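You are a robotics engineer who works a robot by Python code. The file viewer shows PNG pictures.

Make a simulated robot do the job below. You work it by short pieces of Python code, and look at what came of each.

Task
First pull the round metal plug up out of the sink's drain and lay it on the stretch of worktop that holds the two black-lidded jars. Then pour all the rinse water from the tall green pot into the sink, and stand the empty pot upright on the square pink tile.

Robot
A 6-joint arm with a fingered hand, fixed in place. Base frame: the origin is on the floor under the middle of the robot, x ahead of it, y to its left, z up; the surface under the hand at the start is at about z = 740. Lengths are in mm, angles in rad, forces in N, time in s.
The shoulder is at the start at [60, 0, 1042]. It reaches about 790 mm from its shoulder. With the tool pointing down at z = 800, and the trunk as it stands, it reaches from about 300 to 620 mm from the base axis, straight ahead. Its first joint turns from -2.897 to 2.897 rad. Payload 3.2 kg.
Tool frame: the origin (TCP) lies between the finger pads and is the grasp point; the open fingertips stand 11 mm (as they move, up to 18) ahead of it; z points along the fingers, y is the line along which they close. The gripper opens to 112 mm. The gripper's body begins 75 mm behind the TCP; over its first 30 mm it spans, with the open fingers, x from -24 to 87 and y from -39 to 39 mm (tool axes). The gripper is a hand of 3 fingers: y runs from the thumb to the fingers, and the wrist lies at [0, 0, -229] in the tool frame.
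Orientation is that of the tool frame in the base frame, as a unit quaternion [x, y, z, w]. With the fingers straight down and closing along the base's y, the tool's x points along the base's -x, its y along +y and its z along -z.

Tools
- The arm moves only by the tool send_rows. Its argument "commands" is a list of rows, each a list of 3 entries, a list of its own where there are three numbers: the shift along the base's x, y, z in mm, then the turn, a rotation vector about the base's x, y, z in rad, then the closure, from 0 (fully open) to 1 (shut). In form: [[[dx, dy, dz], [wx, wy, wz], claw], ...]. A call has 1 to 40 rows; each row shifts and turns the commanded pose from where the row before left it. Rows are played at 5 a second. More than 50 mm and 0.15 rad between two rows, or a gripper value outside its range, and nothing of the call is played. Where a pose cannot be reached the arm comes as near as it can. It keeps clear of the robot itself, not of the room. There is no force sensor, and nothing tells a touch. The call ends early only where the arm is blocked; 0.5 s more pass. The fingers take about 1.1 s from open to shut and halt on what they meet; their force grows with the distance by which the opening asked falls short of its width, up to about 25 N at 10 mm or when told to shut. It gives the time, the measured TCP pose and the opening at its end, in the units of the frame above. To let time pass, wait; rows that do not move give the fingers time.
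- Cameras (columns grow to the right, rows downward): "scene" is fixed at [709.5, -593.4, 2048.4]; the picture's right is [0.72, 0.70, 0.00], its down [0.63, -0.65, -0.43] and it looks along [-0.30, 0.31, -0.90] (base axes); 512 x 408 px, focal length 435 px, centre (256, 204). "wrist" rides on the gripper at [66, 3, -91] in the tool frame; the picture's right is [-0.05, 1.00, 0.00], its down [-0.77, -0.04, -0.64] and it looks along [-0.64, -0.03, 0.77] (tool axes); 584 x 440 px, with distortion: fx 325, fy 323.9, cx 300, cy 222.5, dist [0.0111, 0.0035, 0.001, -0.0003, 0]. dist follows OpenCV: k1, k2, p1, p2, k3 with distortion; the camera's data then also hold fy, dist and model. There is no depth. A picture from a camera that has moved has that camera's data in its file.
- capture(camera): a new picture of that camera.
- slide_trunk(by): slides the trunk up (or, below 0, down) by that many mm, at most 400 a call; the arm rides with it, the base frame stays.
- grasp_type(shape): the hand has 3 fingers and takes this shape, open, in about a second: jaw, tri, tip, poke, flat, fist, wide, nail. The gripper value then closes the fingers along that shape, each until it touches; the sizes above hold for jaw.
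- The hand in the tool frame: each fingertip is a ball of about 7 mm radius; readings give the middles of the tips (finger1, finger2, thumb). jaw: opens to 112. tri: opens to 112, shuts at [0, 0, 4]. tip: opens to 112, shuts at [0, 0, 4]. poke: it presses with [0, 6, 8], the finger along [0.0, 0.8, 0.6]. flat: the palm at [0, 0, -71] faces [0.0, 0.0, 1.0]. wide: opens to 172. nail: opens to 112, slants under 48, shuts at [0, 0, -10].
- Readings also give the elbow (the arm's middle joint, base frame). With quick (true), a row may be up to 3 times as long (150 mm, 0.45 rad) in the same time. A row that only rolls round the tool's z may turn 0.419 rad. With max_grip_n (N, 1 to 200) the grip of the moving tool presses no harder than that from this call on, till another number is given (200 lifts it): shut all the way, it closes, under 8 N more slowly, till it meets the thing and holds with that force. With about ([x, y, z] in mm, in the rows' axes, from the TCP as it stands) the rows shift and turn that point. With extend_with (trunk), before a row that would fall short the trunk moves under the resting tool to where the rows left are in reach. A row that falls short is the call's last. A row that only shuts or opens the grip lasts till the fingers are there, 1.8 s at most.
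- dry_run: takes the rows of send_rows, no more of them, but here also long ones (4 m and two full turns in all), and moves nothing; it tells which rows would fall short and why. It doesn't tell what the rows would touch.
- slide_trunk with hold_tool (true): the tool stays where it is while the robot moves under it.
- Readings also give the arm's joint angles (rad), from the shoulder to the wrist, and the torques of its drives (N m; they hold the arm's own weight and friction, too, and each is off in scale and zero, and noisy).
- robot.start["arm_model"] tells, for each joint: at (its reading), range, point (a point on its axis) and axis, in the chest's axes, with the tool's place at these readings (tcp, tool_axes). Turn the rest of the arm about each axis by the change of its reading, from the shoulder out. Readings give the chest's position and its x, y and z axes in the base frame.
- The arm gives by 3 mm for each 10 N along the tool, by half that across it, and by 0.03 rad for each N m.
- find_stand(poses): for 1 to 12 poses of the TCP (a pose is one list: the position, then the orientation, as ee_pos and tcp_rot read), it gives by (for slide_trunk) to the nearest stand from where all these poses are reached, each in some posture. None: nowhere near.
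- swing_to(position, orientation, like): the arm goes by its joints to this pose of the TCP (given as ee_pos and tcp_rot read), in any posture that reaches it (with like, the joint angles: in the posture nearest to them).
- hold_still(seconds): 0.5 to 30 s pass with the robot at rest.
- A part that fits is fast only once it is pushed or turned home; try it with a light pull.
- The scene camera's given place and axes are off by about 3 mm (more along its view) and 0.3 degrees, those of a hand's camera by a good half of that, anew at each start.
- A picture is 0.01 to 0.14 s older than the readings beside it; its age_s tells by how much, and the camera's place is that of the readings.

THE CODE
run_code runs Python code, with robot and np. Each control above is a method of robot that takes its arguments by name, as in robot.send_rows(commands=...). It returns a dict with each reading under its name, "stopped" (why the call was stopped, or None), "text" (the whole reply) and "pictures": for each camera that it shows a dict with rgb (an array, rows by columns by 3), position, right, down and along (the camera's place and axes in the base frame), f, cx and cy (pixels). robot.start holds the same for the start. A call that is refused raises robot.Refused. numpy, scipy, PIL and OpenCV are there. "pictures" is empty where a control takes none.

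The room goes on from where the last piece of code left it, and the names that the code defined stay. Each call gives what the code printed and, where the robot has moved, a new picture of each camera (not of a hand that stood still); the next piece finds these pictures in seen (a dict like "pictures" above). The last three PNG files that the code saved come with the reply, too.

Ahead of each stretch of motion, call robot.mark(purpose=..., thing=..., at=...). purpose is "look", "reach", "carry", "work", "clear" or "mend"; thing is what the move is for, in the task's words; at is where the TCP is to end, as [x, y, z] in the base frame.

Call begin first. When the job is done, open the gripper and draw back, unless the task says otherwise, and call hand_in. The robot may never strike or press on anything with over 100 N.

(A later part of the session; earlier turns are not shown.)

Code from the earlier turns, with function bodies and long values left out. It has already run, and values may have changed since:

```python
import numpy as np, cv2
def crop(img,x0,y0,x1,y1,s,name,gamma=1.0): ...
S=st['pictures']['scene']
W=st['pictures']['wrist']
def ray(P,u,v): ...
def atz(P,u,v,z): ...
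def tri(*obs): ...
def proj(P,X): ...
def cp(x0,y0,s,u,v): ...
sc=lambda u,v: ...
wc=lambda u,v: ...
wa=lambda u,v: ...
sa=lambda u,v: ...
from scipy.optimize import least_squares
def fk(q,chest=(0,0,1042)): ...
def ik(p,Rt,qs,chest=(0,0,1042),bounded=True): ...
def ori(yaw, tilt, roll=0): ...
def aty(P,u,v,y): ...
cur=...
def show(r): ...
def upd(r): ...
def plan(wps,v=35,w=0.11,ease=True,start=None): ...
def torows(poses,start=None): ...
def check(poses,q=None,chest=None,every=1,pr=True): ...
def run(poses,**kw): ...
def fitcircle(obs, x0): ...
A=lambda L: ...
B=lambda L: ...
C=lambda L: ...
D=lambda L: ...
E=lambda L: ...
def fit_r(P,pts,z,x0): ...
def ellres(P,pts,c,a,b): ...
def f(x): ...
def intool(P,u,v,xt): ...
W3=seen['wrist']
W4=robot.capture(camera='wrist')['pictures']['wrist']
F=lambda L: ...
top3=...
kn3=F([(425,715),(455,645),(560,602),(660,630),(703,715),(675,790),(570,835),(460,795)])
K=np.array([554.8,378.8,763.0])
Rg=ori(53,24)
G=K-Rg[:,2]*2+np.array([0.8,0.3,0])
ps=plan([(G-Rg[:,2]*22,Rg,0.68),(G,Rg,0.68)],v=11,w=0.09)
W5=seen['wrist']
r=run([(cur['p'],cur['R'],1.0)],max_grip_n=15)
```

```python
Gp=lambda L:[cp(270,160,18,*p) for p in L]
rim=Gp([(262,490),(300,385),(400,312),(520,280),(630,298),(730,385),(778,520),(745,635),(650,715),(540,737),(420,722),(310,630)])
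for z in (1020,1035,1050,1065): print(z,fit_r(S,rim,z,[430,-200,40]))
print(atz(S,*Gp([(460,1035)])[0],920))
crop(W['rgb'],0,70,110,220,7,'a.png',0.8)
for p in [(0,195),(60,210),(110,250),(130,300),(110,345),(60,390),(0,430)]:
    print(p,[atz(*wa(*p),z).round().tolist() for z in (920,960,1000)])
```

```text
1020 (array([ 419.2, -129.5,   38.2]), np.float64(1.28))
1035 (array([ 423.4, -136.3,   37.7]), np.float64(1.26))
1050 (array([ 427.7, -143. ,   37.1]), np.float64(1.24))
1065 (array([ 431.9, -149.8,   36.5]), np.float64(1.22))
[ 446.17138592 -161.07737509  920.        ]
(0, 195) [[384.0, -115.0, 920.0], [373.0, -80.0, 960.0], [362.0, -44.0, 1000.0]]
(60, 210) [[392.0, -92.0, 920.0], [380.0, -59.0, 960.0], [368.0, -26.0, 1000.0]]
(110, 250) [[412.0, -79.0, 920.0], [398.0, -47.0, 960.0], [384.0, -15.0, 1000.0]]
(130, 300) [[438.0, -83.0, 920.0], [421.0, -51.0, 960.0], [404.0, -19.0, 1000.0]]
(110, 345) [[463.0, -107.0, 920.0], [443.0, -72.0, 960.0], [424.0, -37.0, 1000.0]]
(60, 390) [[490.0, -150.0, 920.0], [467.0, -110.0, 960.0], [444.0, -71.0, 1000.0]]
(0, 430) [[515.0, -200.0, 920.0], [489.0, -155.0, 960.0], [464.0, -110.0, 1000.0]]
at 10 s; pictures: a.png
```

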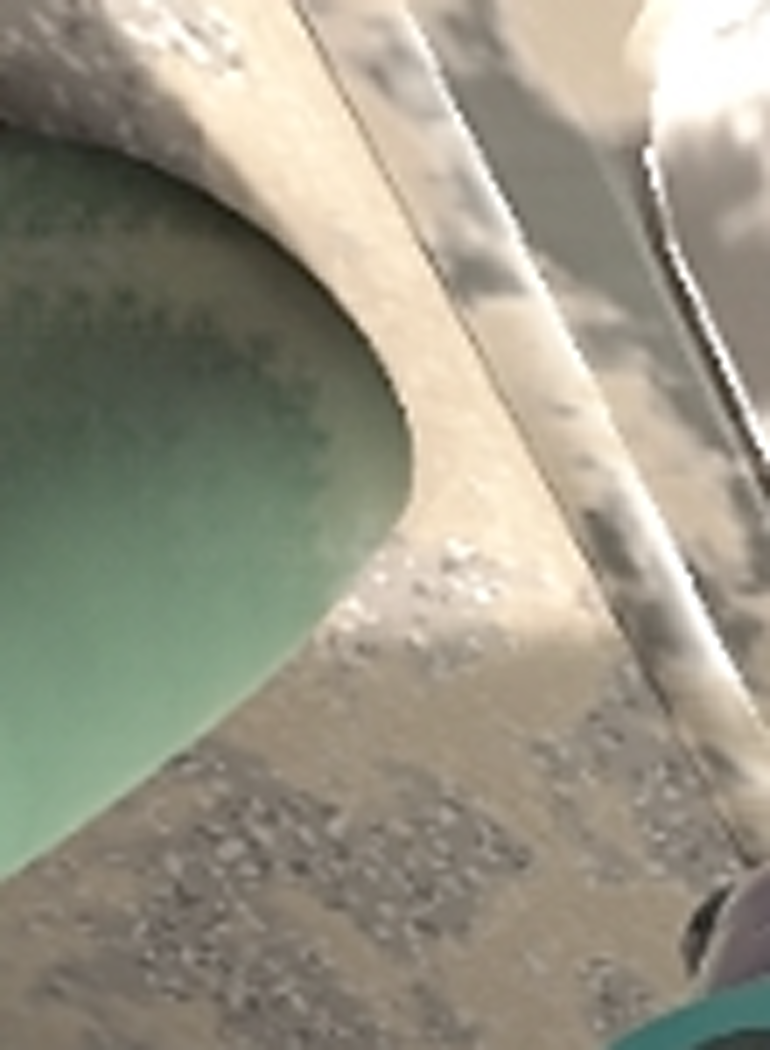

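```python
g=1.0
PL=np.array([615,-150,947.])
carry=[(G+[-2,-5,35],ori(53,24),g),((520,300,880),ori(38,24),g),((495,170,975),ori(15,24),g),((545,10,1000),ori(-12,24),g),((607,-125,992),ori(-28,24),g),(PL+[0,0,20],ori(-30,24),g)]
pc=plan(carry,v=36)
o=check(pc,every=3)
def segd(a,b,p):
    t=np.clip((p-a)@(b-a)/((b-a)@(b-a)),0,1);return np.linalg.norm(a+t*(b-a)-p)
TAP=[np.array(x,float) for x in [(588,201,1106),(583,201,1151),(592,201,1194),(621,201,1232),(657,201,1249),(705,201,1243),(773,201,1000),(775,132,1065)]]
def tapclear(o):
    m=[]
    for q,e in o:
        p,Rm,pts,ax=fk(q,cur['chest'])
        m.append(min(min(segd(pts[3],pts[5],t),segd(pts[5],p,t),np.linalg.norm(p+Rm@[70,0,-95]-t)+15) for t in TAP))
    return np.round(m)
print(tapclear(o))
qe=o[-1][0]
for roll in (0,180,-180):
    print('roll',roll)
    seq=[((590,-120,1020),ori(-40,28,roll*.2),0),((510,-20,1050),ori(-65,42,roll*.6),0),((423,-20,1020),ori(-90,58,roll),0),((423,-128,975),ori(-90,58,roll),0),((440,-100,1020),ori(-80,58,roll),0),((540,50,1000),ori(-30,58,roll),0)]
    pp=plan(seq,start=(PL,ori(-30,24),0))
    o2=check(pp,q=qe,every=5)
```

```text
0 [555. 378. 778.] [-0.6   1.29  0.83  0.03  0.74 -2.23] dq 0.03 e 0.0 elb [ 301.  166. 1093.] wr [499. 303. 987.]
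3 [533. 332. 853.] [-0.58  0.93  1.29 -0.01  0.6  -2.01] dq 0.2 e 0.0 elb [ 274.  142. 1192.] wr [ 465.  268. 1062.]
6 [507. 253. 923.] [-0.52  0.6   1.64 -0.15  0.56 -1.7 ] dq 0.1 e 0.0 elb [ 229.   96. 1268.] wr [ 426.  208. 1132.]
9 [495. 167. 976.] [-0.39  0.38  1.8  -0.28  0.64 -1.51] dq 0.05 e 0.0 elb [ 189.   54. 1306.] wr [ 405.  144. 1185.]
12 [521.  69. 996.] [-0.19  0.35  1.75 -0.35  0.74 -1.42] dq 0.07 e 0.0 elb [ 191.   26. 1309.] wr [ 428.   72. 1205.]
15 [563. -30. 999.] [ 0.01  0.47  1.55 -0.39  0.84 -1.4 ] dq 0.08 e 0.0 elb [ 223.   -2. 1291.] wr [ 473.   -4. 1208.]
18 [ 606. -124.  992.] [ 0.17  0.68  1.21 -0.44  1.   -1.44] dq 0.12 e 0.0 elb [ 269.  -36. 1251.] wr [ 524.  -80. 1201.]
20 [ 615. -150.  967.] [ 0.21  0.76  1.15 -0.43  0.97 -1.43] dq 0.03 e 0.0 elb [ 283.  -49. 1233.] wr [ 534. -103. 1176.]
[178. 163. 152. 147. 147. 146. 144. 141. 140. 143. 148. 156. 168. 186.
 206. 228. 250. 271. 289. 304. 309.]
roll 0
0 [ 612. -147.  960.] [ 0.2   0.75  1.21 -0.44  0.92 -1.35] dq 0.08 e 0.0 elb [ 282.  -46. 1236.] wr [ 531.  -97. 1168.]
5 [ 547.  -52. 1044.] [-0.14  0.45  1.5  -1.    1.17 -0.48] dq 0.21 e 0.0 elb [ 218.   22. 1294.] wr [ 470.   58. 1229.]
10 [ 444.  -20. 1036.] [-0.42  0.44  1.74 -1.39  1.66  0.11] dq 0.09 e 0.0 elb [ 202.   63. 1297.] wr [ 416.  158. 1177.]
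15 [ 423. -126.  976.] [-0.19  0.54  1.93 -1.5   1.48  0.44] dq 0.09 e 0.0 elb [ 237.   33. 1280.] wr [ 423.   68. 1097.]
20 [ 475.  -45. 1019.] [-0.37  0.38  2.   -1.6   1.29  0.33] dq 0.06 e 0.0 elb [ 190.   50. 1305.] wr [ 382.  125. 1140.]
25 [ 535.   43. 1002.] [-0.44  0.41  2.02 -1.82  0.93  0.46] dq 0.06 e 0.0 elb [ 194.   63. 1301.] wr [ 371.  146. 1124.]
26 [ 540.   50. 1000.] [-0.44  0.42  2.02 -1.85  0.9   0.47] dq 0.03 e 0.0 elb [ 196.   64. 1299.] wr [ 372.  147. 1121.]
roll 180
0 [ 614. -149.  951.] [ 0.21  0.77  1.2  -0.42  0.9  -1.35] dq 0.08 e 0.0 elb [ 285.  -48. 1231.] wr [ 533. -101. 1160.]
5 [ 598. -130. 1006.] [ 0.15  0.63  1.26 -0.55  0.98 -0.75] dq 0.13 e 0.0 elb [ 259.  -30. 1261.] wr [ 515.  -68. 1210.]
10 [ 578. -102. 1029.] [ 0.05  0.51  1.43 -0.73  0.96  0.02] dq 0.17 e 0.0 elb [ 233.   -8. 1285.] wr [ 489.  -20. 1224.]
15 [ 552.  -59. 1042.] [-0.12  0.43  1.56 -1.    1.05  0.83] dq 0.15 e 0.0 elb [ 211.   18. 1298.] wr [ 462.   48. 1223.]
20 [ 523.  -25. 1049.] [-0.27  0.42  1.58 -1.16  1.28  1.46] dq 0.11 e 0.0 elb [ 205.   39. 1299.] wr [ 448.  105. 1221.]
25 [ 493.  -20. 1049.] [-0.35  0.41  1.66 -1.3   1.43  2.06] dq 0.14 e 0.0 elb [ 198.   50. 1301.] wr [ 429.  133. 1206.]
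30 [ 454.  -20. 1042.] [-0.43  0.41  1.77 -1.43  1.6   2.67] dq 0.11 e 0.0 elb [ 195.   61. 1300.] wr [ 408.  158. 1178.]
34 [ 430.  -20. 1031.] [-0.45  0.48  1.73 -1.45  1.79  3.  ] dq 0.08 e 9.5 elb [ 210.   72. 1290.] wr [ 417.  171. 1162.]
35 [ 426.  -20. 1028.] [-0.44  0.52  1.65 -1.46  1.88  3.  ] dq 0.09 e 20.1 elb [ 219.   74. 1283.] wr [ 432.  173. 1162.]
36 [ 424.  -20. 1024.] [-0.43  0.57  1.57 -1.48  1.98  3.  ] dq 0.1 e 30.1 elb [ 231.   77. 1273.] wr [ 448.  175. 1160.]
37 [ 423.  -20. 1020.] [-0.41  0.63  1.48 -1.51  2.08  3.  ] dq 0.1 e 38.9 elb [ 244.   80. 1262.] wr [ 465.  177. 1157.]
38 [ 423.  -41. 1009.] [-0.36  0.64  1.5  -1.49  2.03  3.  ] dq 0.05 e 46.1 elb [ 250.   71. 1261.] wr [ 474.  154. 1150.]
39 [423. -86. 991.] [-0.24  0.64  1.54 -1.44  1.89  3.  ] dq 0.14 e 56.9 elb [ 257.   47. 1261.] wr [ 484.  102. 1140.]
40 [ 423. -123.  977.] [-0.13  0.64  1.57 -1.41  1.77  3.  ] dq 0.12 e 63.2 elb [ 261.   27. 1260.] wr [ 490.   58. 1133.]
41 [ 426. -122.  988.] [-0.14  0.57  1.62 -1.4   1.7   3.  ] dq 0.07 e 60.7 elb [ 246.   26. 1273.] wr [ 476.   58. 1147.]
42 [ 439. -101. 1020.] [-0.21  0.47  1.68 -1.42  1.65  3.  ] dq 0.1 e 48.0 elb [ 221.   34. 1291.] wr [ 453.   83. 1176.]
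43 [ 451.  -83. 1020.] [-0.25  0.45  1.71 -1.41  1.58  3.  ] dq 0.08 e 48.0 elb [ 214.   39. 1294.] wr [ 443.   98. 1178.]
44 [ 462.  -65. 1020.] [-0.29  0.43  1.73 -1.4   1.5   3.  ] dq 0.08 e 47.8 elb [ 207.   44. 1298.] wr [ 433.  111. 1180.]
45 [ 474.  -47. 1019.] [-0.32  0.42  1.75 -1.39  1.41  3.  ] dq 0.08 e 47.5 elb [ 202.   47. 1300.] wr [ 425.  122. 1181.]
46 [ 486.  -28. 1018.] [-0.35  0.4   1.77 -1.39  1.33  3.  ] dq 0.09 e 47.0 elb [ 198.   50. 1302.] wr [ 418.  131. 1182.]
47 [ 499.  -10. 1015.] [-0.37  0.4   1.78 -1.38  1.23  3.  ] dq 0.09 e 46.5 elb [ 195.   53. 1302.] wr [ 413.  138. 1181.]
48 [ 512.    9. 1012.] [-0.39  0.4   1.79 -1.37  1.13  3.  ] dq 0.1 e 46.0 elb [ 195.   55. 1302.] wr [ 410.  143. 1178.]
49 [ 525.   29. 1007.] [-0.4   0.41  1.79 -1.37  1.03  3.  ] dq 0.1 e 45.6 elb [ 196.   57. 1301.] wr [ 409.  147. 1175.]
50 [ 535.   43. 1002.] [-0.4   0.42  1.79 -1.37  0.95  3.  ] dq 0.08 e 45.4 elb [ 199.   59. 1299.] wr [ 410.  150. 1171.]
51 [ 540.   50. 1000.] [-0.41  0.43  1.79 -1.37  0.91  3.  ] dq 0.04 e 45.3 elb [ 200.   60. 1298.] wr [ 411.  151. 1168.]
roll -180
0 [ 613. -148.  954.] [ 0.21  0.77  1.2  -0.43  0.91 -1.42] dq 0.05 e 0.0 elb [ 284.  -48. 1232.] wr [ 533. -100. 1163.]
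5 [ 586. -114. 1024.] [ 0.09  0.58  1.3  -0.66  1.05 -1.74] dq 0.06 e 0.0 elb [ 248.  -17. 1272.] wr [ 506.  -40. 1225.]
10 [ 541.  -44. 1045.] [-0.17  0.48  1.44 -1.02  1.29 -1.93] dq 0.06 e 0.0 elb [ 223.   28. 1290.] wr [ 476.   71. 1233.]
15 [ 492.  -20. 1049.] [-0.32  0.43  1.58 -1.23  1.49 -2.26] dq 0.1 e 0.0 elb [ 205.   48. 1298.] wr [ 443.  128. 1216.]
20 [ 437.  -20. 1035.] [-0.41  0.45  1.7  -1.36  1.73 -2.69] dq 0.08 e 0.0 elb [ 207.   63. 1294.] wr [ 424.  157. 1179.]
25 [423. -88. 990.] [-0.28  0.53  1.88 -1.47  1.59 -2.77] dq 0.15 e 0.0 elb [ 230.   49. 1281.] wr [ 423.  106. 1111.]
30 [ 463.  -64. 1020.] [-0.34  0.39  1.98 -1.57  1.36 -2.82] dq 0.06 e 0.0 elb [ 194.   47. 1304.] wr [ 389.  115. 1141.]
35 [ 525.   29. 1007.] [-0.44  0.4   2.03 -1.77  0.99 -2.72] dq 0.08 e 0.0 elb [ 191.   61. 1303.] wr [ 370.  145. 1128.]
37 [ 540.   50. 1000.] [-0.44  0.42  2.02 -1.85  0.9  -2.67] dq 0.03 e 0.0 elb [ 196.   64. 1299.] wr [ 372.  147. 1121.]
at 10 s; pictures: none, as the robot has not moved
```

```python
pc=plan([(G+[-1,-3,30],ori(53,24),1.0),((528,320,860),ori(41,24),1.0)],v=24)
robot.mark(purpose='carry',thing='round metal plug',at=PL.tolist())
r=run(pc);show(r)
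```

```text
err [-0.8 -1.4  1.9] [-0.003  0.003 -0.002]
time 12.4
stopped None
ee_pos [527.2, 318.6, 861.9]
tcp_rot [-0.342, 0.917, 0.072, 0.193]
finger_gap 12.8
fingertips [[10.4, 14.1, 3.5], [-10.5, 6.5, 2.8], [-0.2, -12.4, 3.1]]
joint angles [-0.579, 0.873, 0.0, 1.367, -0.037, 0.572, -1.937]
joint torques [0.34, -12.03, -0.25, -4.45, -0.08, -0.02, 0.09]
chest position [-0.6, -0.3, 1042.9]
at 12 s; pictures: scene, wrist
```

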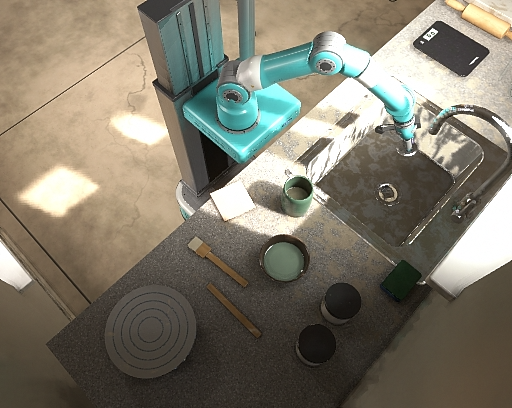

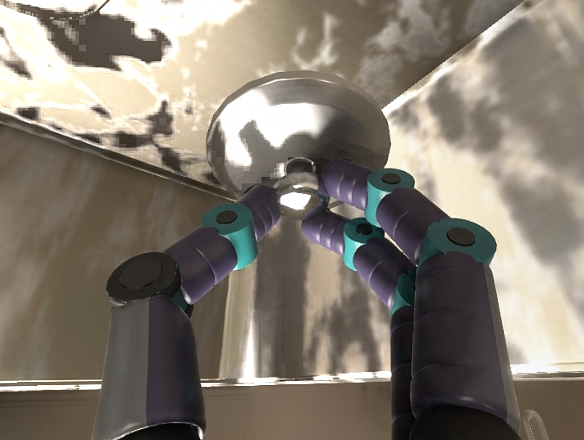

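```python
W6=seen['wrist'];M6=(cur['mp'].copy(),cur['mR'].copy())
g=1.0
PL=np.array([615,-155,947.])
pc=plan([((505,245,935),ori(28,24),g),((500,150,985),ori(10,24),g),((548,5,1000),ori(-12,24),g),((606,-128,990),ori(-28,24),g),(PL+[0,0,25],ori(-30,24),g)],v=36)
o=check(pc,pr=False);print(max(e for q,e in o),tapclear(o).min())
r=run(pc);show(r)
```

```text
3.645630824594876e-11 135.0
err [-0.3  0.   0.3] [ 0.001 -0.001  0.001]
time 16.5
stopped None
ee_pos [614.7, -155.0, 972.3]
tcp_rot [0.253, 0.945, -0.053, 0.201]
finger_gap 12.2
fingertips [[10.4, 14.1, 3.5], [-9.3, 6.8, 4.2], [0.7, -13.7, 2.7]]
joint angles [0.225, 0.754, 0.0, 1.15, -0.422, 0.983, -1.45]
joint torques [-0.19, -12.7, -0.12, -4.77, -0.15, -0.22, 0.17]
chest position [-0.5, -0.3, 1042.9]
at 16 s; pictures: scene, wrist
```

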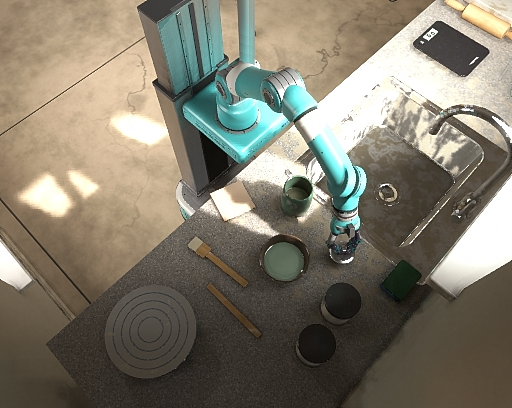

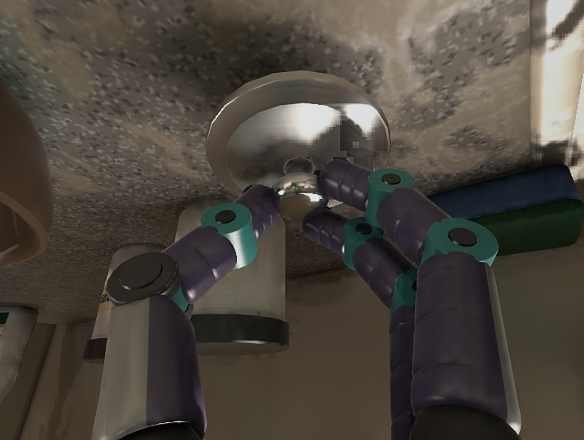

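```python
W7=seen['wrist'];S7=seen['scene']
crop(W7['rgb'],480,0,584,260,4,'a.png',0.7)
crop(W7['rgb'],190,55,410,235,5.5,'b.png',0.7)
crop(S7['rgb'],200,150,420,300,5.5,'c.png',0.8)
for z in (910,915,920,925,930):
    print(z,[atz(W,*cp(0,70,7,*p),z).round(1)[:2].tolist() for p in [(295,0),(425,255),(625,635),(755,865)]],[atz(W7,*p,z).round(1)[:2].tolist() for p in [(529.5,10),(531,80),(531.5,150)]])
```

```text
910 [[369.9, -69.8], [407.6, -70.4], [475.3, -70.2], [525.0, -68.2]] [[635.0, -69.8], [670.7, -69.2], [728.1, -68.9]]
915 [[368.8, -66.1], [406.0, -66.7], [472.7, -66.5], [521.8, -64.5]] [[630.6, -71.2], [664.8, -70.6], [719.7, -70.3]]
920 [[367.7, -62.4], [404.3, -63.0], [470.2, -62.8], [518.5, -60.8]] [[626.2, -72.6], [658.8, -72.0], [711.3, -71.7]]
925 [[366.6, -58.7], [402.7, -59.3], [467.6, -59.0], [515.3, -57.1]] [[621.7, -74.0], [652.9, -73.4], [702.9, -73.2]]
930 [[365.5, -54.9], [401.0, -55.5], [465.0, -55.3], [512.0, -53.4]] [[617.3, -75.4], [646.9, -74.9], [694.5, -74.6]]
at 16 s; pictures: a.png, b.png, c.png
```

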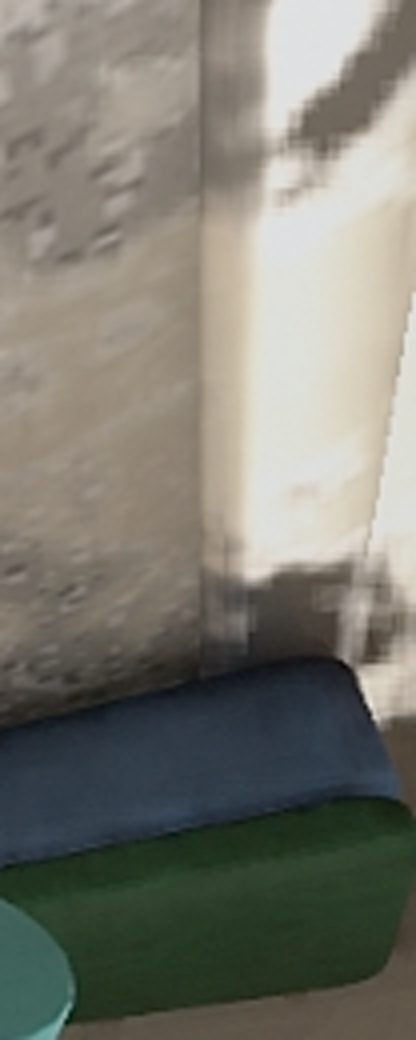

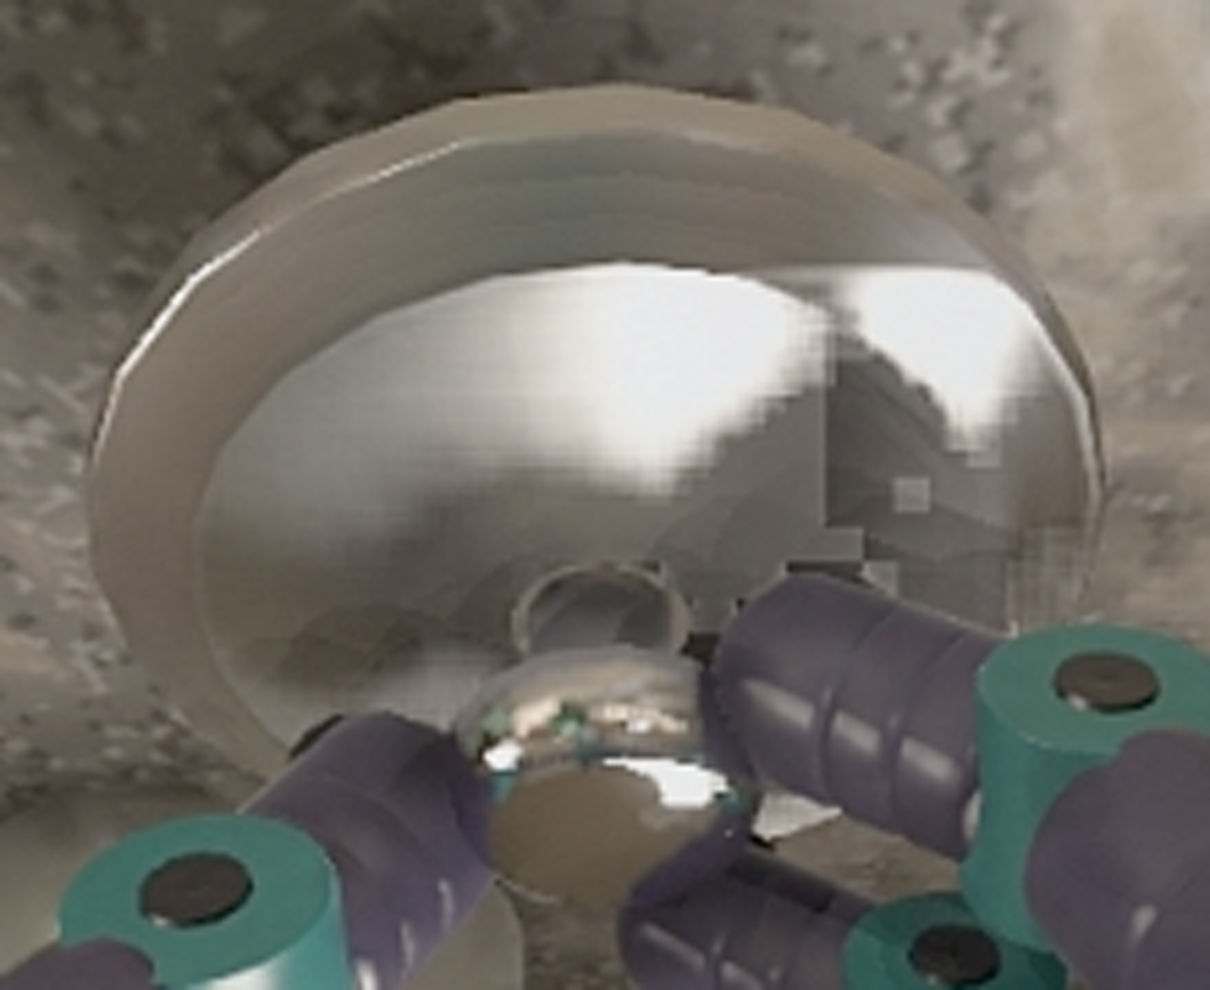

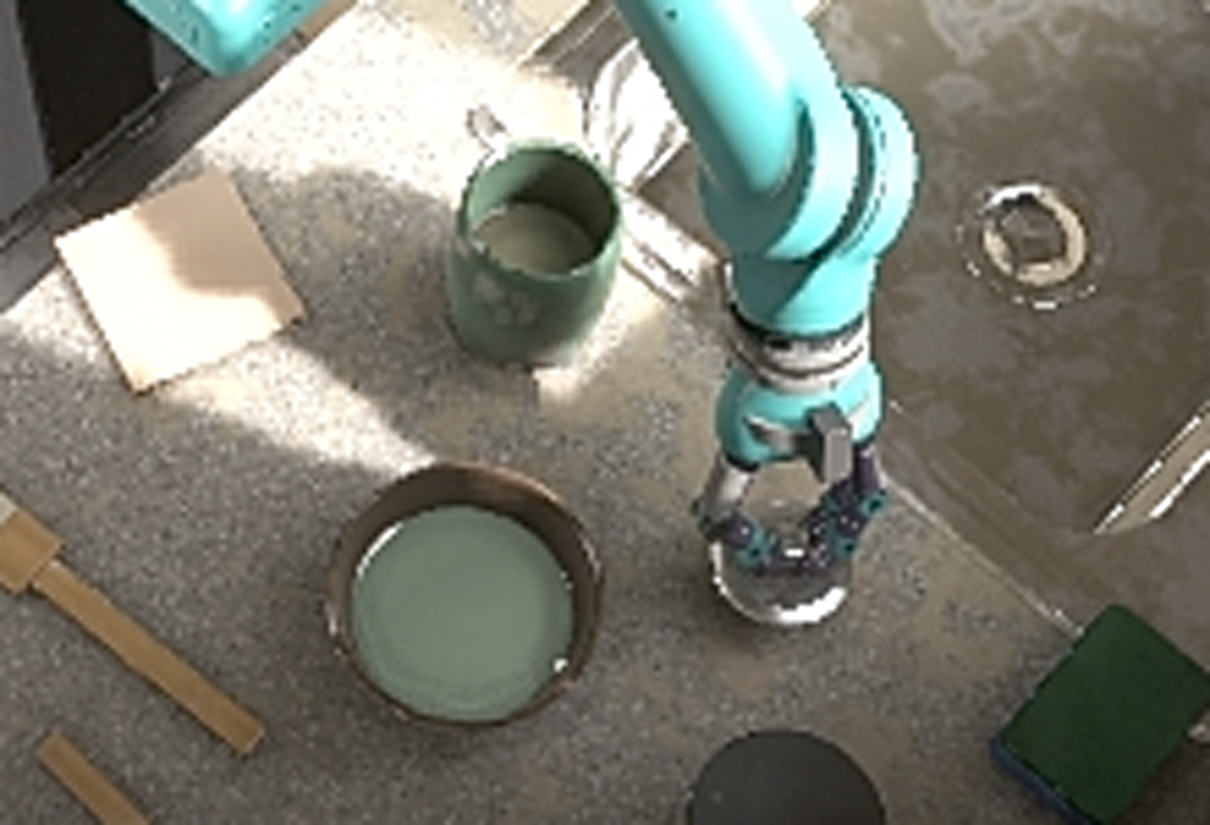

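```python
PL=np.array([615,-155,935.5])
ps=plan([(PL,ori(-30,24),1.0)],v=10)
robot.mark(purpose='carry',thing='round metal plug',at=PL.tolist())
r=run(ps);show(r)
```

```text
err [-1.5  0.5  1. ] [ 0.    -0.002  0.003]
time 17.9
stopped None
ee_pos [613.5, -154.5, 936.5]
tcp_rot [0.252, 0.945, -0.053, 0.202]
finger_gap 12.3
fingertips [[10.4, 13.7, 2.8], [-9.3, 6.8, 4.2], [0.7, -13.7, 2.7]]
joint angles [0.225, 0.792, 0.0, 1.216, -0.403, 0.857, -1.388]
joint torques [0.46, -11.63, 0.06, -4.11, -0.07, -0.02, 0.09]
chest position [-0.7, -0.3, 1043.0]
at 18 s; pictures: scene, wrist
```

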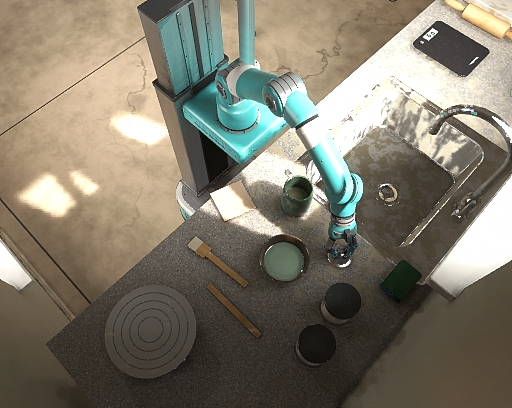

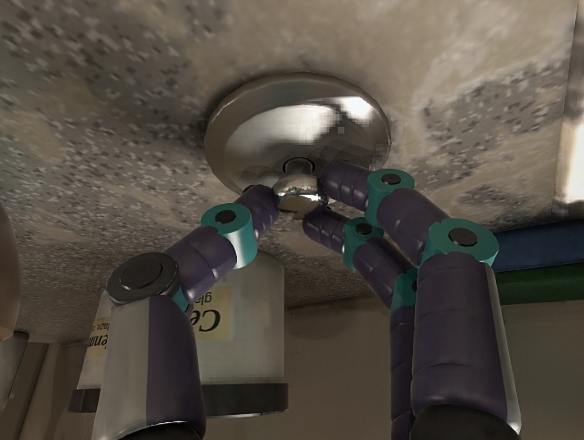

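```python
W8=seen['wrist']
def warp(P,z,x0,x1,y0,y1,s=4):
    xs,ys=np.meshgrid(np.arange(x0,x1,1/s),np.arange(y0,y1,1/s))
    uv=proj(P,np.stack([xs.ravel(),ys.ravel(),np.full(xs.size,z)],1)).reshape(*xs.shape,2)-0.5
    return cv2.remap(cv2.cvtColor(P['rgb'],cv2.COLOR_RGB2GRAY).astype(np.float32),uv[...,0].astype(np.float32),uv[...,1].astype(np.float32),cv2.INTER_LINEAR)
def hp(a): return cv2.GaussianBlur(a,(0,0),2)-cv2.GaussianBlur(a,(0,0),10)
for z in range(904,919):
    out=[]
    for box in [(640,680,-115,-85),(575,600,-225,-195)]:
        a=hp(warp(W7,z,*box));b=hp(warp(W8,z,*box));out.append(round(float(np.corrcoef(a.ravel(),b.ravel())[0,1]),2))
    print(z,out)
crop(W8['rgb'],190,55,410,235,5.5,'b.png',0.7)
```

```text
904 [0.11, -0.18]
905 [0.23, -0.23]
906 [0.34, -0.25]
907 [0.46, -0.23]
908 [0.53, -0.17]
909 [0.49, -0.04]
910 [0.38, 0.12]
911 [0.19, 0.27]
912 [0.02, 0.35]
913 [-0.06, 0.35]
914 [-0.14, 0.27]
915 [-0.15, 0.18]
916 [-0.14, 0.11]
917 [-0.06, 0.01]
918 [-0.03, -0.05]
at 18 s; pictures: b.png
```

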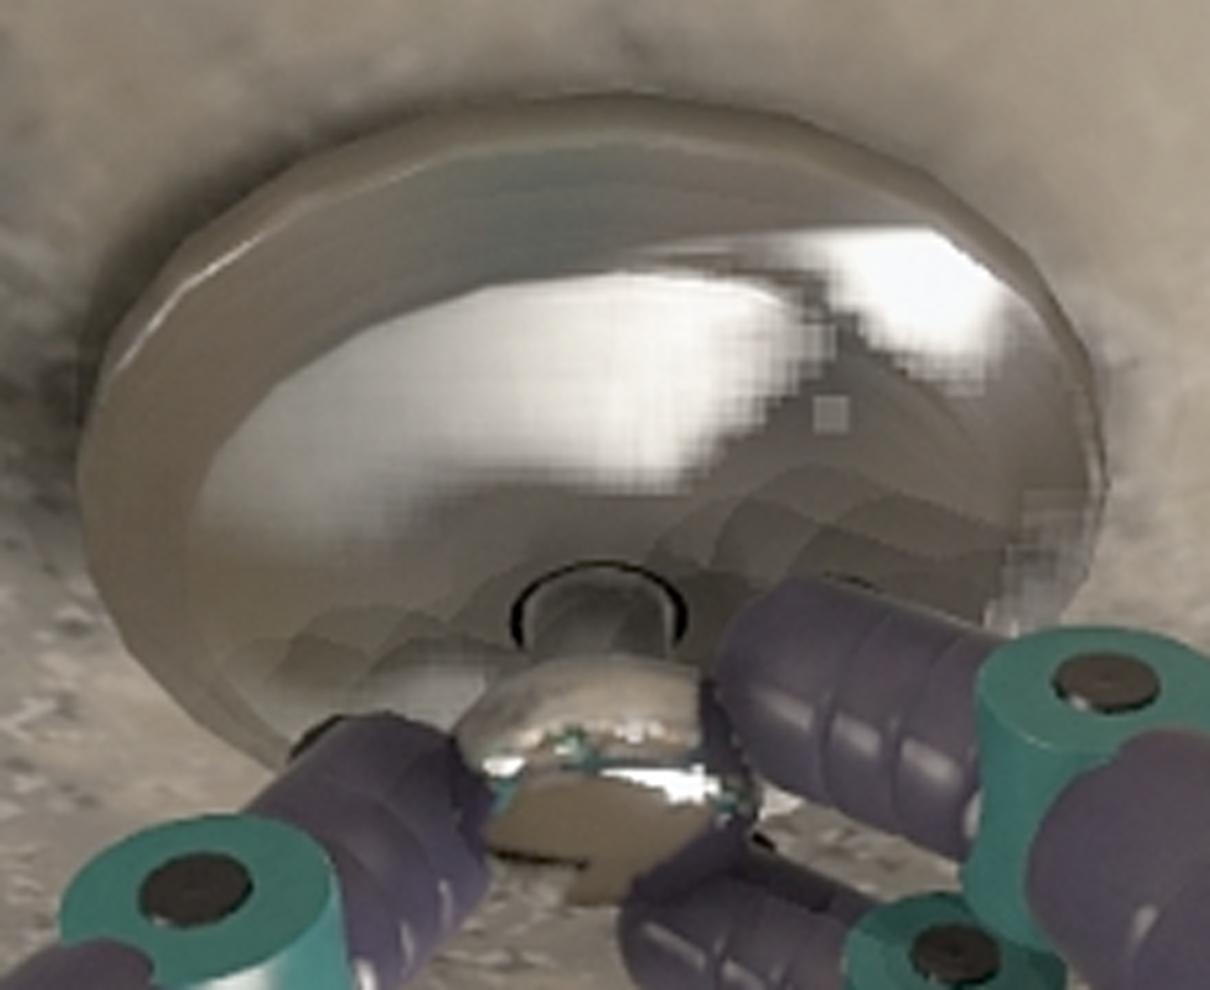

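```python
POT=np.array([423.,-124.])
def handpts(g):
    h=63-56*g
    P=[(10,h,4,7),(-10,h,4,7),(0,-h,4,7),(10,(h+50)/2+3,-18,9),(-10,(h+50)/2+3,-18,9),(0,-(h+50)/2-3,-18,9),(10,54-15*g,-44,10),(-10,54-15*g,-44,10),(0,-54+15*g,-44,10),(10,28,-75,12),(-10,28,-75,12),(0,-28,-75,12),(0,0,-95,24),(72,0,-92,18),(72,18,-92,12),(72,-18,-92,12),(50,0,-110,15),(-40,0,-100,15),(0,0,-150,42),(0,0,-229,60)]
    return np.array(P,float)
def cyld(X,c,rad,z0,z1):
    dr=np.hypot(X[:,0]-c[0],X[:,1]-c[1])-rad;dz=np.maximum(X[:,2]-z1,z0-X[:,2])
    return np.where((dr<0)&(dz<0),np.maximum(dr,dz),np.hypot(np.maximum(dr,0),np.maximum(dz,0)))
def clear(poses,c,rad,z0,z1):
    out=[]
    for p,Rm,g in poses:
        H=handpts(g);X=H[:,:3]@Rm.T+p;out.append((cyld(X,c,rad,z0,z1)-H[:,3]).min())
    return np.round(out)
R1=ori(-30,24);P1=PL-[0,0,1.5]
PRE=np.array([423,-12,992.])
away=plan([(P1+[-6,4,32],R1,0.62),((592,-105,1000),ori(-40,28),0.45),((530,-5,1015),ori(-62,42),0.1),((455,12,1003),ori(-84,54),0),(PRE,ori(-90,58),0)],v=36,start=(P1,R1,0.65))
o=check(away,every=3);print(tapclear(o).min(),clear(away,POT,44,910,1030))
robot.mark(purpose='clear',thing='round metal plug',at=(P1+[-6,4,32]).tolist())
r=run([(P1,R1,1.0),(P1,R1,0.65)]);show(r)
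robot.mark(purpose='reach',thing='tall green pot',at=[423,-130,968])
r=run(away);show(r)
```

```text
0 [ 613. -154.  947.] [ 0.22  0.78  1.2  -0.41  0.89 -1.4 ] dq 0.04 e 0.0 elb [ 286.  -52. 1229.] wr [ 532. -108. 1156.]
3 [ 587.  -94. 1003.] [ 0.04  0.58  1.38 -0.7   0.96 -0.88] dq 0.27 e 0.0 elb [ 251.   -8. 1271.] wr [ 505.  -19. 1202.]
6 [ 544.  -16. 1014.] [-0.26  0.52  1.54 -1.12  1.19 -0.23] dq 0.17 e 0.0 elb [ 229.   44. 1284.] wr [ 467.  107. 1191.]
9 [ 494.    8. 1011.] [-0.42  0.56  1.58 -1.33  1.55  0.06] dq 0.12 e 0.0 elb [ 229.   75. 1275.] wr [ 447.  172. 1163.]
12 [433.  -2. 996.] [-0.48  0.6   1.69 -1.42  1.79  0.26] dq 0.07 e 0.0 elb [ 233.   89. 1268.] wr [ 427.  189. 1121.]
13 [423. -12. 992.] [-0.46  0.6   1.73 -1.42  1.79  0.31] dq 0.04 e 0.0 elb [ 233.   87. 1269.] wr [ 423.  182. 1113.]
139.0 [36. 32. 40. 61. 56. 55. 58. 55. 57. 62. 69. 80. 77. 70.]
err [-2.1 -0.9  0.9] [-0.001 -0.002  0.   ]
time 19.3
stopped None
ee_pos [612.9, -155.9, 934.9]
tcp_rot [0.253, 0.945, -0.054, 0.202]
finger_gap 38.8
fingertips [[10.1, 26.1, 4.4], [-10.4, 25.4, 4.3], [0.1, -26.8, 2.9]]
joint angles [0.225, 0.794, 0.0, 1.218, -0.403, 0.852, -1.386]
joint torques [0.1, -12.26, -0.19, -4.56, -0.18, -0.11, 0.12]
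chest position [-0.7, -0.3, 1042.9]
err [ 0.  -0.5  3.3] [ 0.002 -0.004  0.002]
time 22.4
stopped None
ee_pos [423.0, -12.5, 995.3]
tcp_rot [0.619, 0.619, -0.341, 0.344]
finger_gap 111.9
fingertips [[9.8, 63.1, 5.0], [-9.9, 63.4, 5.0], [0.8, -64.2, 4.0]]
joint angles [-0.466, 0.581, 0.0, 1.744, -1.422, 1.785, 0.305]
joint torques [-0.21, -9.48, -0.05, -3.72, -0.46, 0.33, 0.12]
chest position [-0.6, -0.3, 1042.9]
at 22 s; pictures: scene, wrist
```

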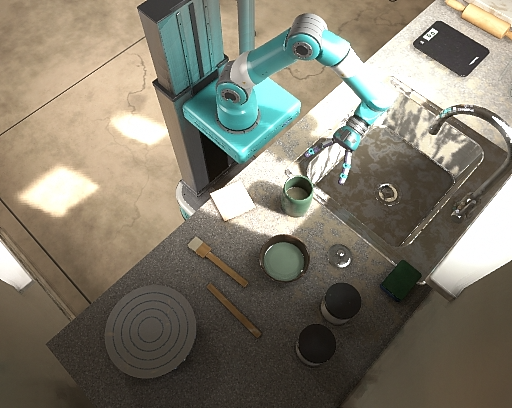

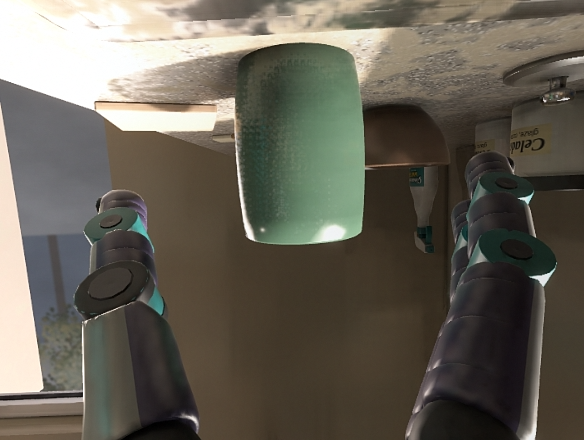

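```python
W9=seen['wrist'];S9=seen['scene']
print({k:v for k,v in W9.items() if k!='rgb'})
crop(W9['rgb'],210,25,390,260,5,'a.png',0.8)
crop(W9['rgb'],80,80,240,150,8,'b.png',1.5)
crop(S7['rgb'],200,170,265,230,16,'c.png',1.5)
```

```text
{'position': array([424.4, 101.3, 986.1]), 'right': array([ 0.9988, -0.0218,  0.0446]), 'down': array([-0.0415,  0.1285,  0.9909]), 'along': array([-0.0273, -0.9914,  0.1274]), 'f': 325.0, 'cx': 300.0, 'cy': 222.5, 'fy': 323.9, 'dist': array([ 0.0111,  0.0035,  0.001 , -0.0003,  0.    ]), 'model': 'radial', 'age_s': 0.115}
at 22 s; pictures: a.png, b.png, c.png
```

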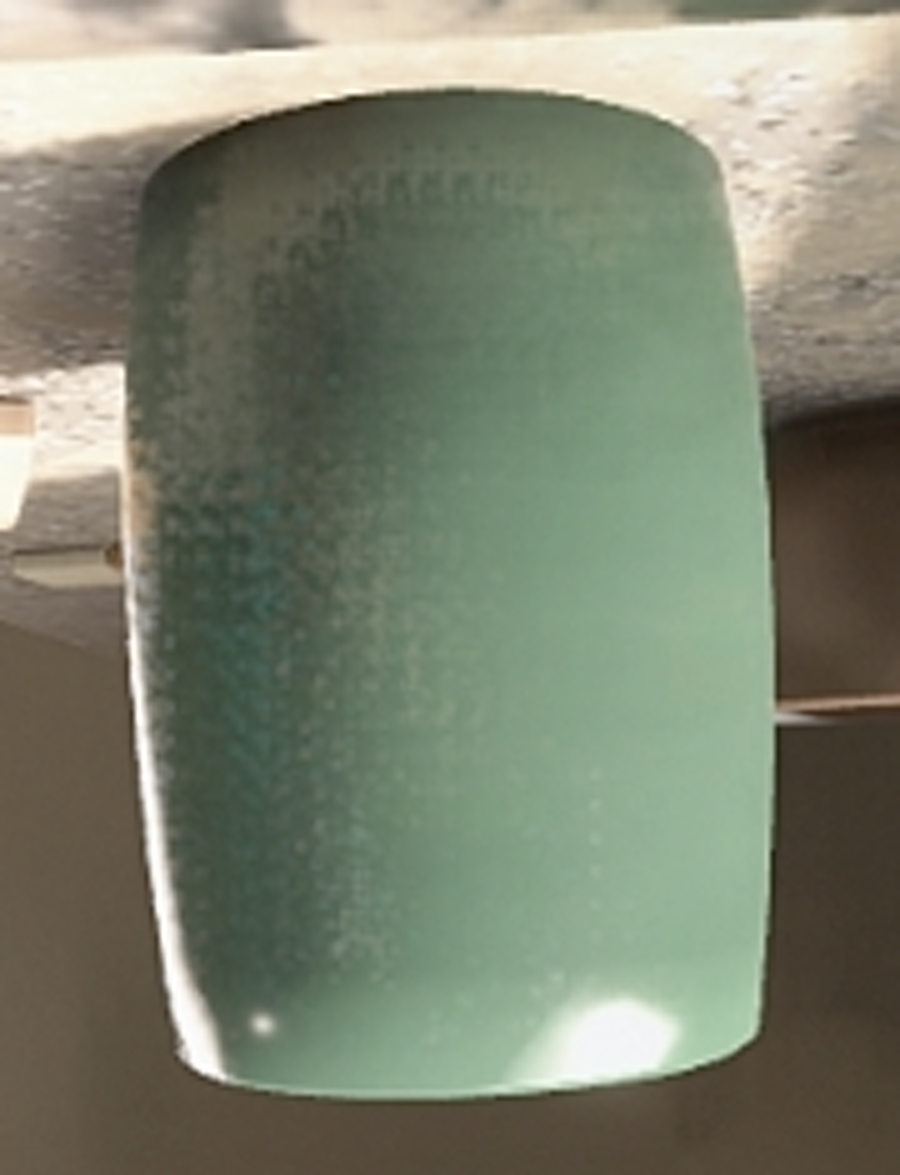

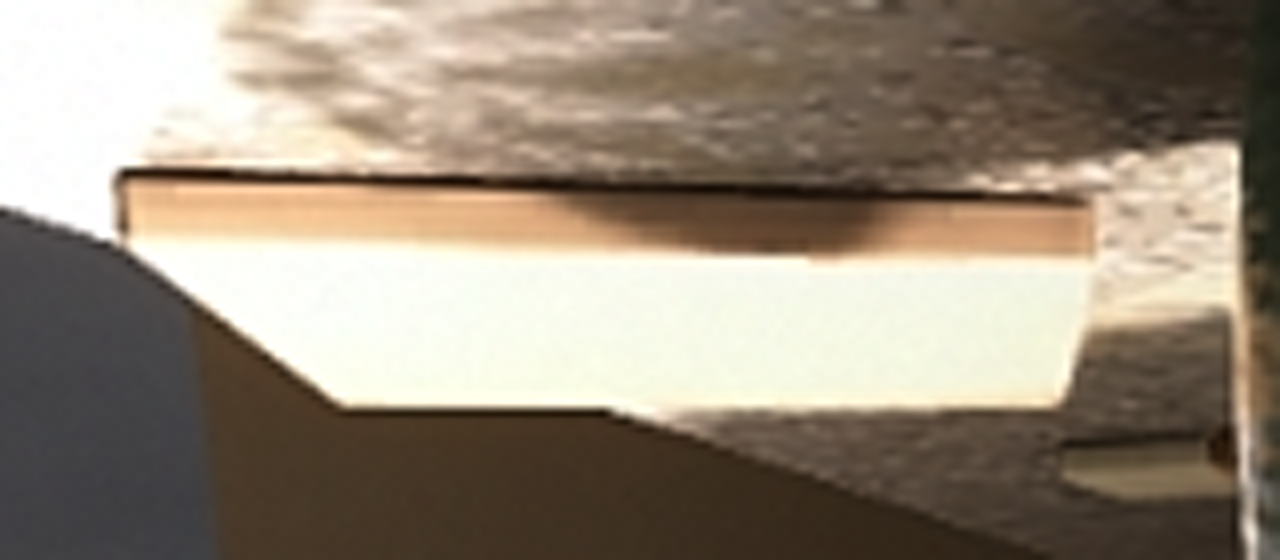

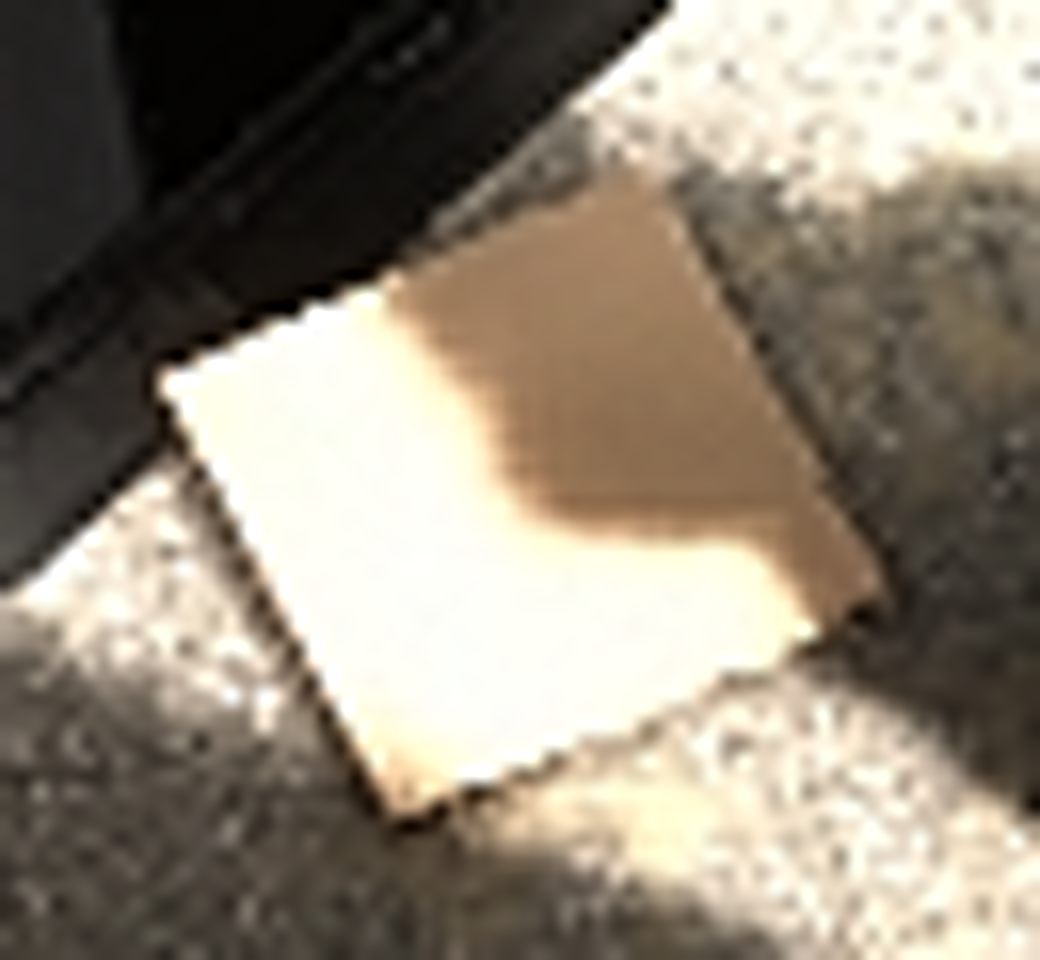

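```python
H=lambda L:[cp(210,25,5,*p) for p in L]
base=H([(150,178),(200,137),(300,103),(450,87),(580,97),(670,122),(712,155)])
rimw=H([(185,1062),(250,1090),(400,1101),(560,1093),(690,1070),(750,1045)])
basew=[cp(0,70,7,*p) for p in [(0,125),(130,152),(250,220),(350,315),(405,410)]]
print('base',fit_r(W9,base,910,[423,-124,38]),fit_r(W,basew,910,[423,-124,38]),fitcircle([(W9,base),(W,basew)],[423,-124,910,38]))
def raycyl(P,u,v,c):
    o,d=ray(P,u,v);t=((c-o[:2])@d[:2])/(d[:2]@d[:2]);X=o+t*d
    return X[2],np.cross(d[:2]/np.linalg.norm(d[:2]),X[:2]-c)
L=H([(140,205),(128,330),(122,480),(128,650),(143,820),(163,980),(174,1045)]);Rr=H([(722,185),(745,310),(764,450),(774,620),(775,790),(768,950),(760,1030)])
for c in ([423,-124],[423,-128]):
    print(c,[tuple(np.round(raycyl(W9,*p,np.array(c)),1).tolist()) for p in L]);print([tuple(np.round(raycyl(W9,*p,np.array(c)),1).tolist()) for p in Rr])
for z in (1022,1026,1030,1034): print(z,fit_r(W9,rimw,z,[423,-124,38]),fit_r(S,rim,z,[423,-124,38]))
I=lambda L:[cp(80,80,8,*p) for p in L];J=lambda L:[cp(200,170,16,*p) for p in L]
tw=I([(125,243),(1093,260),(1062,407),(342,406)]);ts=J([(645,163),(893,598),(400,818),(155,378)])
for a,b in zip(tw,ts): print(tri((W9,*a),(S,*b)),atz(S,*b,917).round(1),atz(W9,*a,917).round(1))
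print([atz(W9,*p,910).round(1) for p in I([(120,172),(1090,202)])])
crop(S9['rgb'],320,235,365,280,16,'a.png',0.8)
```

```text
base (array([ 420.2, -128. ,   38.1]), np.float64(0.25)) (array([ 425.2, -126. ,   39.6]), np.float64(0.17)) (array([ 421.1, -121.1,  911.9,   36. ]), 0.77)
[423, -124] [(911.6, -40.3), (927.0, -42.8), (945.7, -44.9), (967.4, -45.7), (989.7, -45.2), (1011.3, -44.1), (1020.3, -43.2)]
[(912.2, 35.1), (927.9, 37.7), (945.5, 39.7), (967.2, 40.6), (989.4, 40.3), (1010.9, 39.0), (1021.9, 37.7)]
[423, -128] [(910.2, -41.0), (925.9, -43.6), (945.0, -45.7), (967.1, -46.5), (989.7, -46.1), (1011.7, -44.9), (1020.9, -44.0)]
[(910.9, 35.7), (926.8, 38.3), (944.8, 40.4), (966.9, 41.3), (989.5, 41.0), (1011.3, 39.7), (1022.5, 38.4)]
1022 (array([ 420.3, -116.4,   37.7]), np.float64(0.62)) (array([ 419.8, -130.4,   38.1]), np.float64(1.27))
1026 (array([ 419.9, -140.7,   41.9]), np.float64(0.68)) (array([ 420.9, -132.2,   38. ]), np.float64(1.27))
1030 (array([ 419.4, -165. ,   46.1]), np.float64(0.75)) (array([ 422. , -134. ,   37.8]), np.float64(1.26))
1034 (array([-50296.4, 944448.9, 945967.3]), np.float64(21.91)) (array([ 423.1, -135.8,   37.7]), np.float64(1.26))
(array([ 247.5, -183.9,  918.3]), [0.9, 0.9]) [ 247.8 -184.   917. ] [ 242.4 -190.7  917. ]
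(array([ 342.1, -215.9,  918.1]), [0.6, 0.6]) [ 342.4 -215.7  917. ] [ 340.  -221.8  917. ]
(array([ 310.9, -307.9,  920.2]), [0.0, 0.0]) [ 309.8 -307.1  917. ] [ 305.5 -327.6  917. ]
(array([ 216.3, -278.2,  920. ]), [0.3, 0.3]) [ 215.3 -277.5  917. ] [ 206.2 -296.1  917. ]
[array([ 243.9, -189. ,  910. ]), array([ 339.9, -222.9,  910. ])]
at 22 s; pictures: a.png
```

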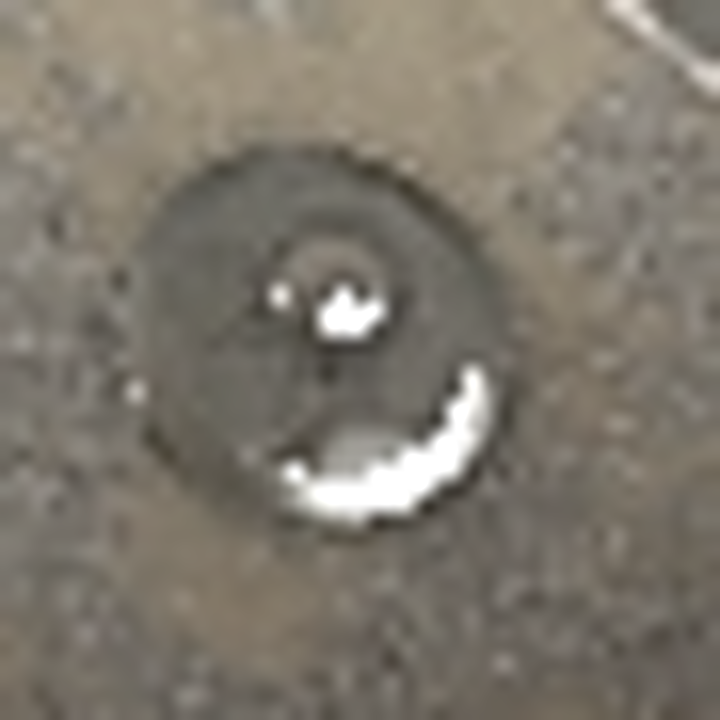

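```python
print('plug in scene',atz(S9,*cp(320,235,16,325,335),914))
POT=np.array([420.5,-124.])
GP=np.array([420.7,-129,965.]);RP=ori(-90,60)
ps=plan([((421,-75,974),RP,0),(GP,RP,0)],v=22)
check(ps,every=3);print(clear(ps,POT,43.5,910,1023))
robot.mark(purpose='reach',thing='tall green pot',at=GP.tolist())
r=run(ps);show(r)
```

```text
plug in scene [ 609.10128496 -159.00976064  914.        ]
0 [423. -18. 990.] [-0.45  0.59  1.75 -1.42  1.77  0.32] dq 0.02 e 0.0 elb [ 234.   84. 1269.] wr [ 423.  176. 1110.]
3 [421. -70. 975.] [-0.34  0.59  1.87 -1.47  1.63  0.43] dq 0.05 e 0.0 elb [ 240.   64. 1271.] wr [ 421.  128. 1090.]
6 [ 421. -122.  966.] [-0.21  0.58  1.94 -1.53  1.5   0.49] dq 0.04 e 0.0 elb [ 245.   39. 1273.] wr [ 421.   76. 1080.]
7 [ 421. -129.  965.] [-0.19  0.57  1.95 -1.54  1.49  0.5 ] dq 0.02 e 0.0 elb [ 245.   35. 1273.] wr [ 421.   69. 1079.]
[66. 55. 40. 28. 18. 13.  8.  6.]
err [-1.  -0.1  1.8] [ 0.003  0.001 -0.001]
time 24.4
stopped None
ee_pos [419.7, -129.1, 966.8]
tcp_rot [0.613, 0.613, -0.353, 0.352]
finger_gap 111.9
fingertips [[9.8, 63.1, 5.0], [-9.9, 63.4, 5.0], [0.8, -64.2, 4.0]]
joint angles [-0.188, 0.564, 0.0, 1.953, -1.536, 1.485, 0.49]
joint torques [0.1, -8.76, 0.04, -3.01, -0.48, 0.27, 0.18]
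chest position [-0.7, -0.3, 1042.9]
at 24 s; pictures: scene, wrist
```

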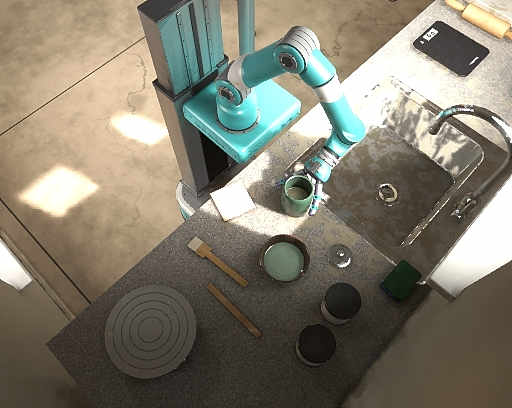

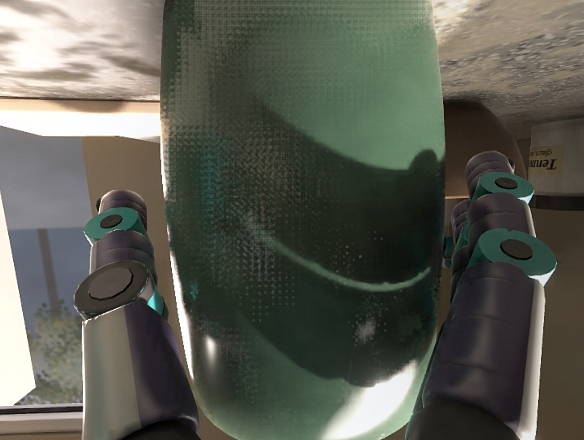

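```python
W10=seen['wrist']
def f(x):
    c=x[:2];out=[]
    for P,p,sg in [(W10,(160.5,110),-1),(W10,(445,150),1),(W9,H([(128,650)])[0],-1),(W9,H([(774,620)])[0],1)]:
        z,d=raycyl(P,*p,c);out.append(d-sg*x[2])
    return out
s=least_squares(f,[420,-124,43]);print(s.x,s.fun)
r=run([(GP,RP,1.0)],max_grip_n=200);show(r)
```

```text
[ 420.86785344 -132.92704721   44.81821769] [ 0.66221955  0.60078499 -0.62399526 -0.5625607 ]
err [-1.2 -0.1  1.6] [ 0.004 -0.001  0.002]
time 27.1
stopped None
ee_pos [419.5, -129.1, 966.6]
tcp_rot [0.613, 0.614, -0.352, 0.353]
finger_gap 75.9
fingertips [[9.9, 45.6, 4.5], [-9.9, 44.5, 5.4], [-0.2, -43.5, 4.1]]
joint angles [-0.188, 0.564, 0.0, 1.955, -1.536, 1.482, 0.492]
joint torques [-0.23, -9.6, -0.14, -3.12, -0.53, 0.12, 0.14]
chest position [-0.8, -0.4, 1042.9]
at 27 s; pictures: scene, wrist
```

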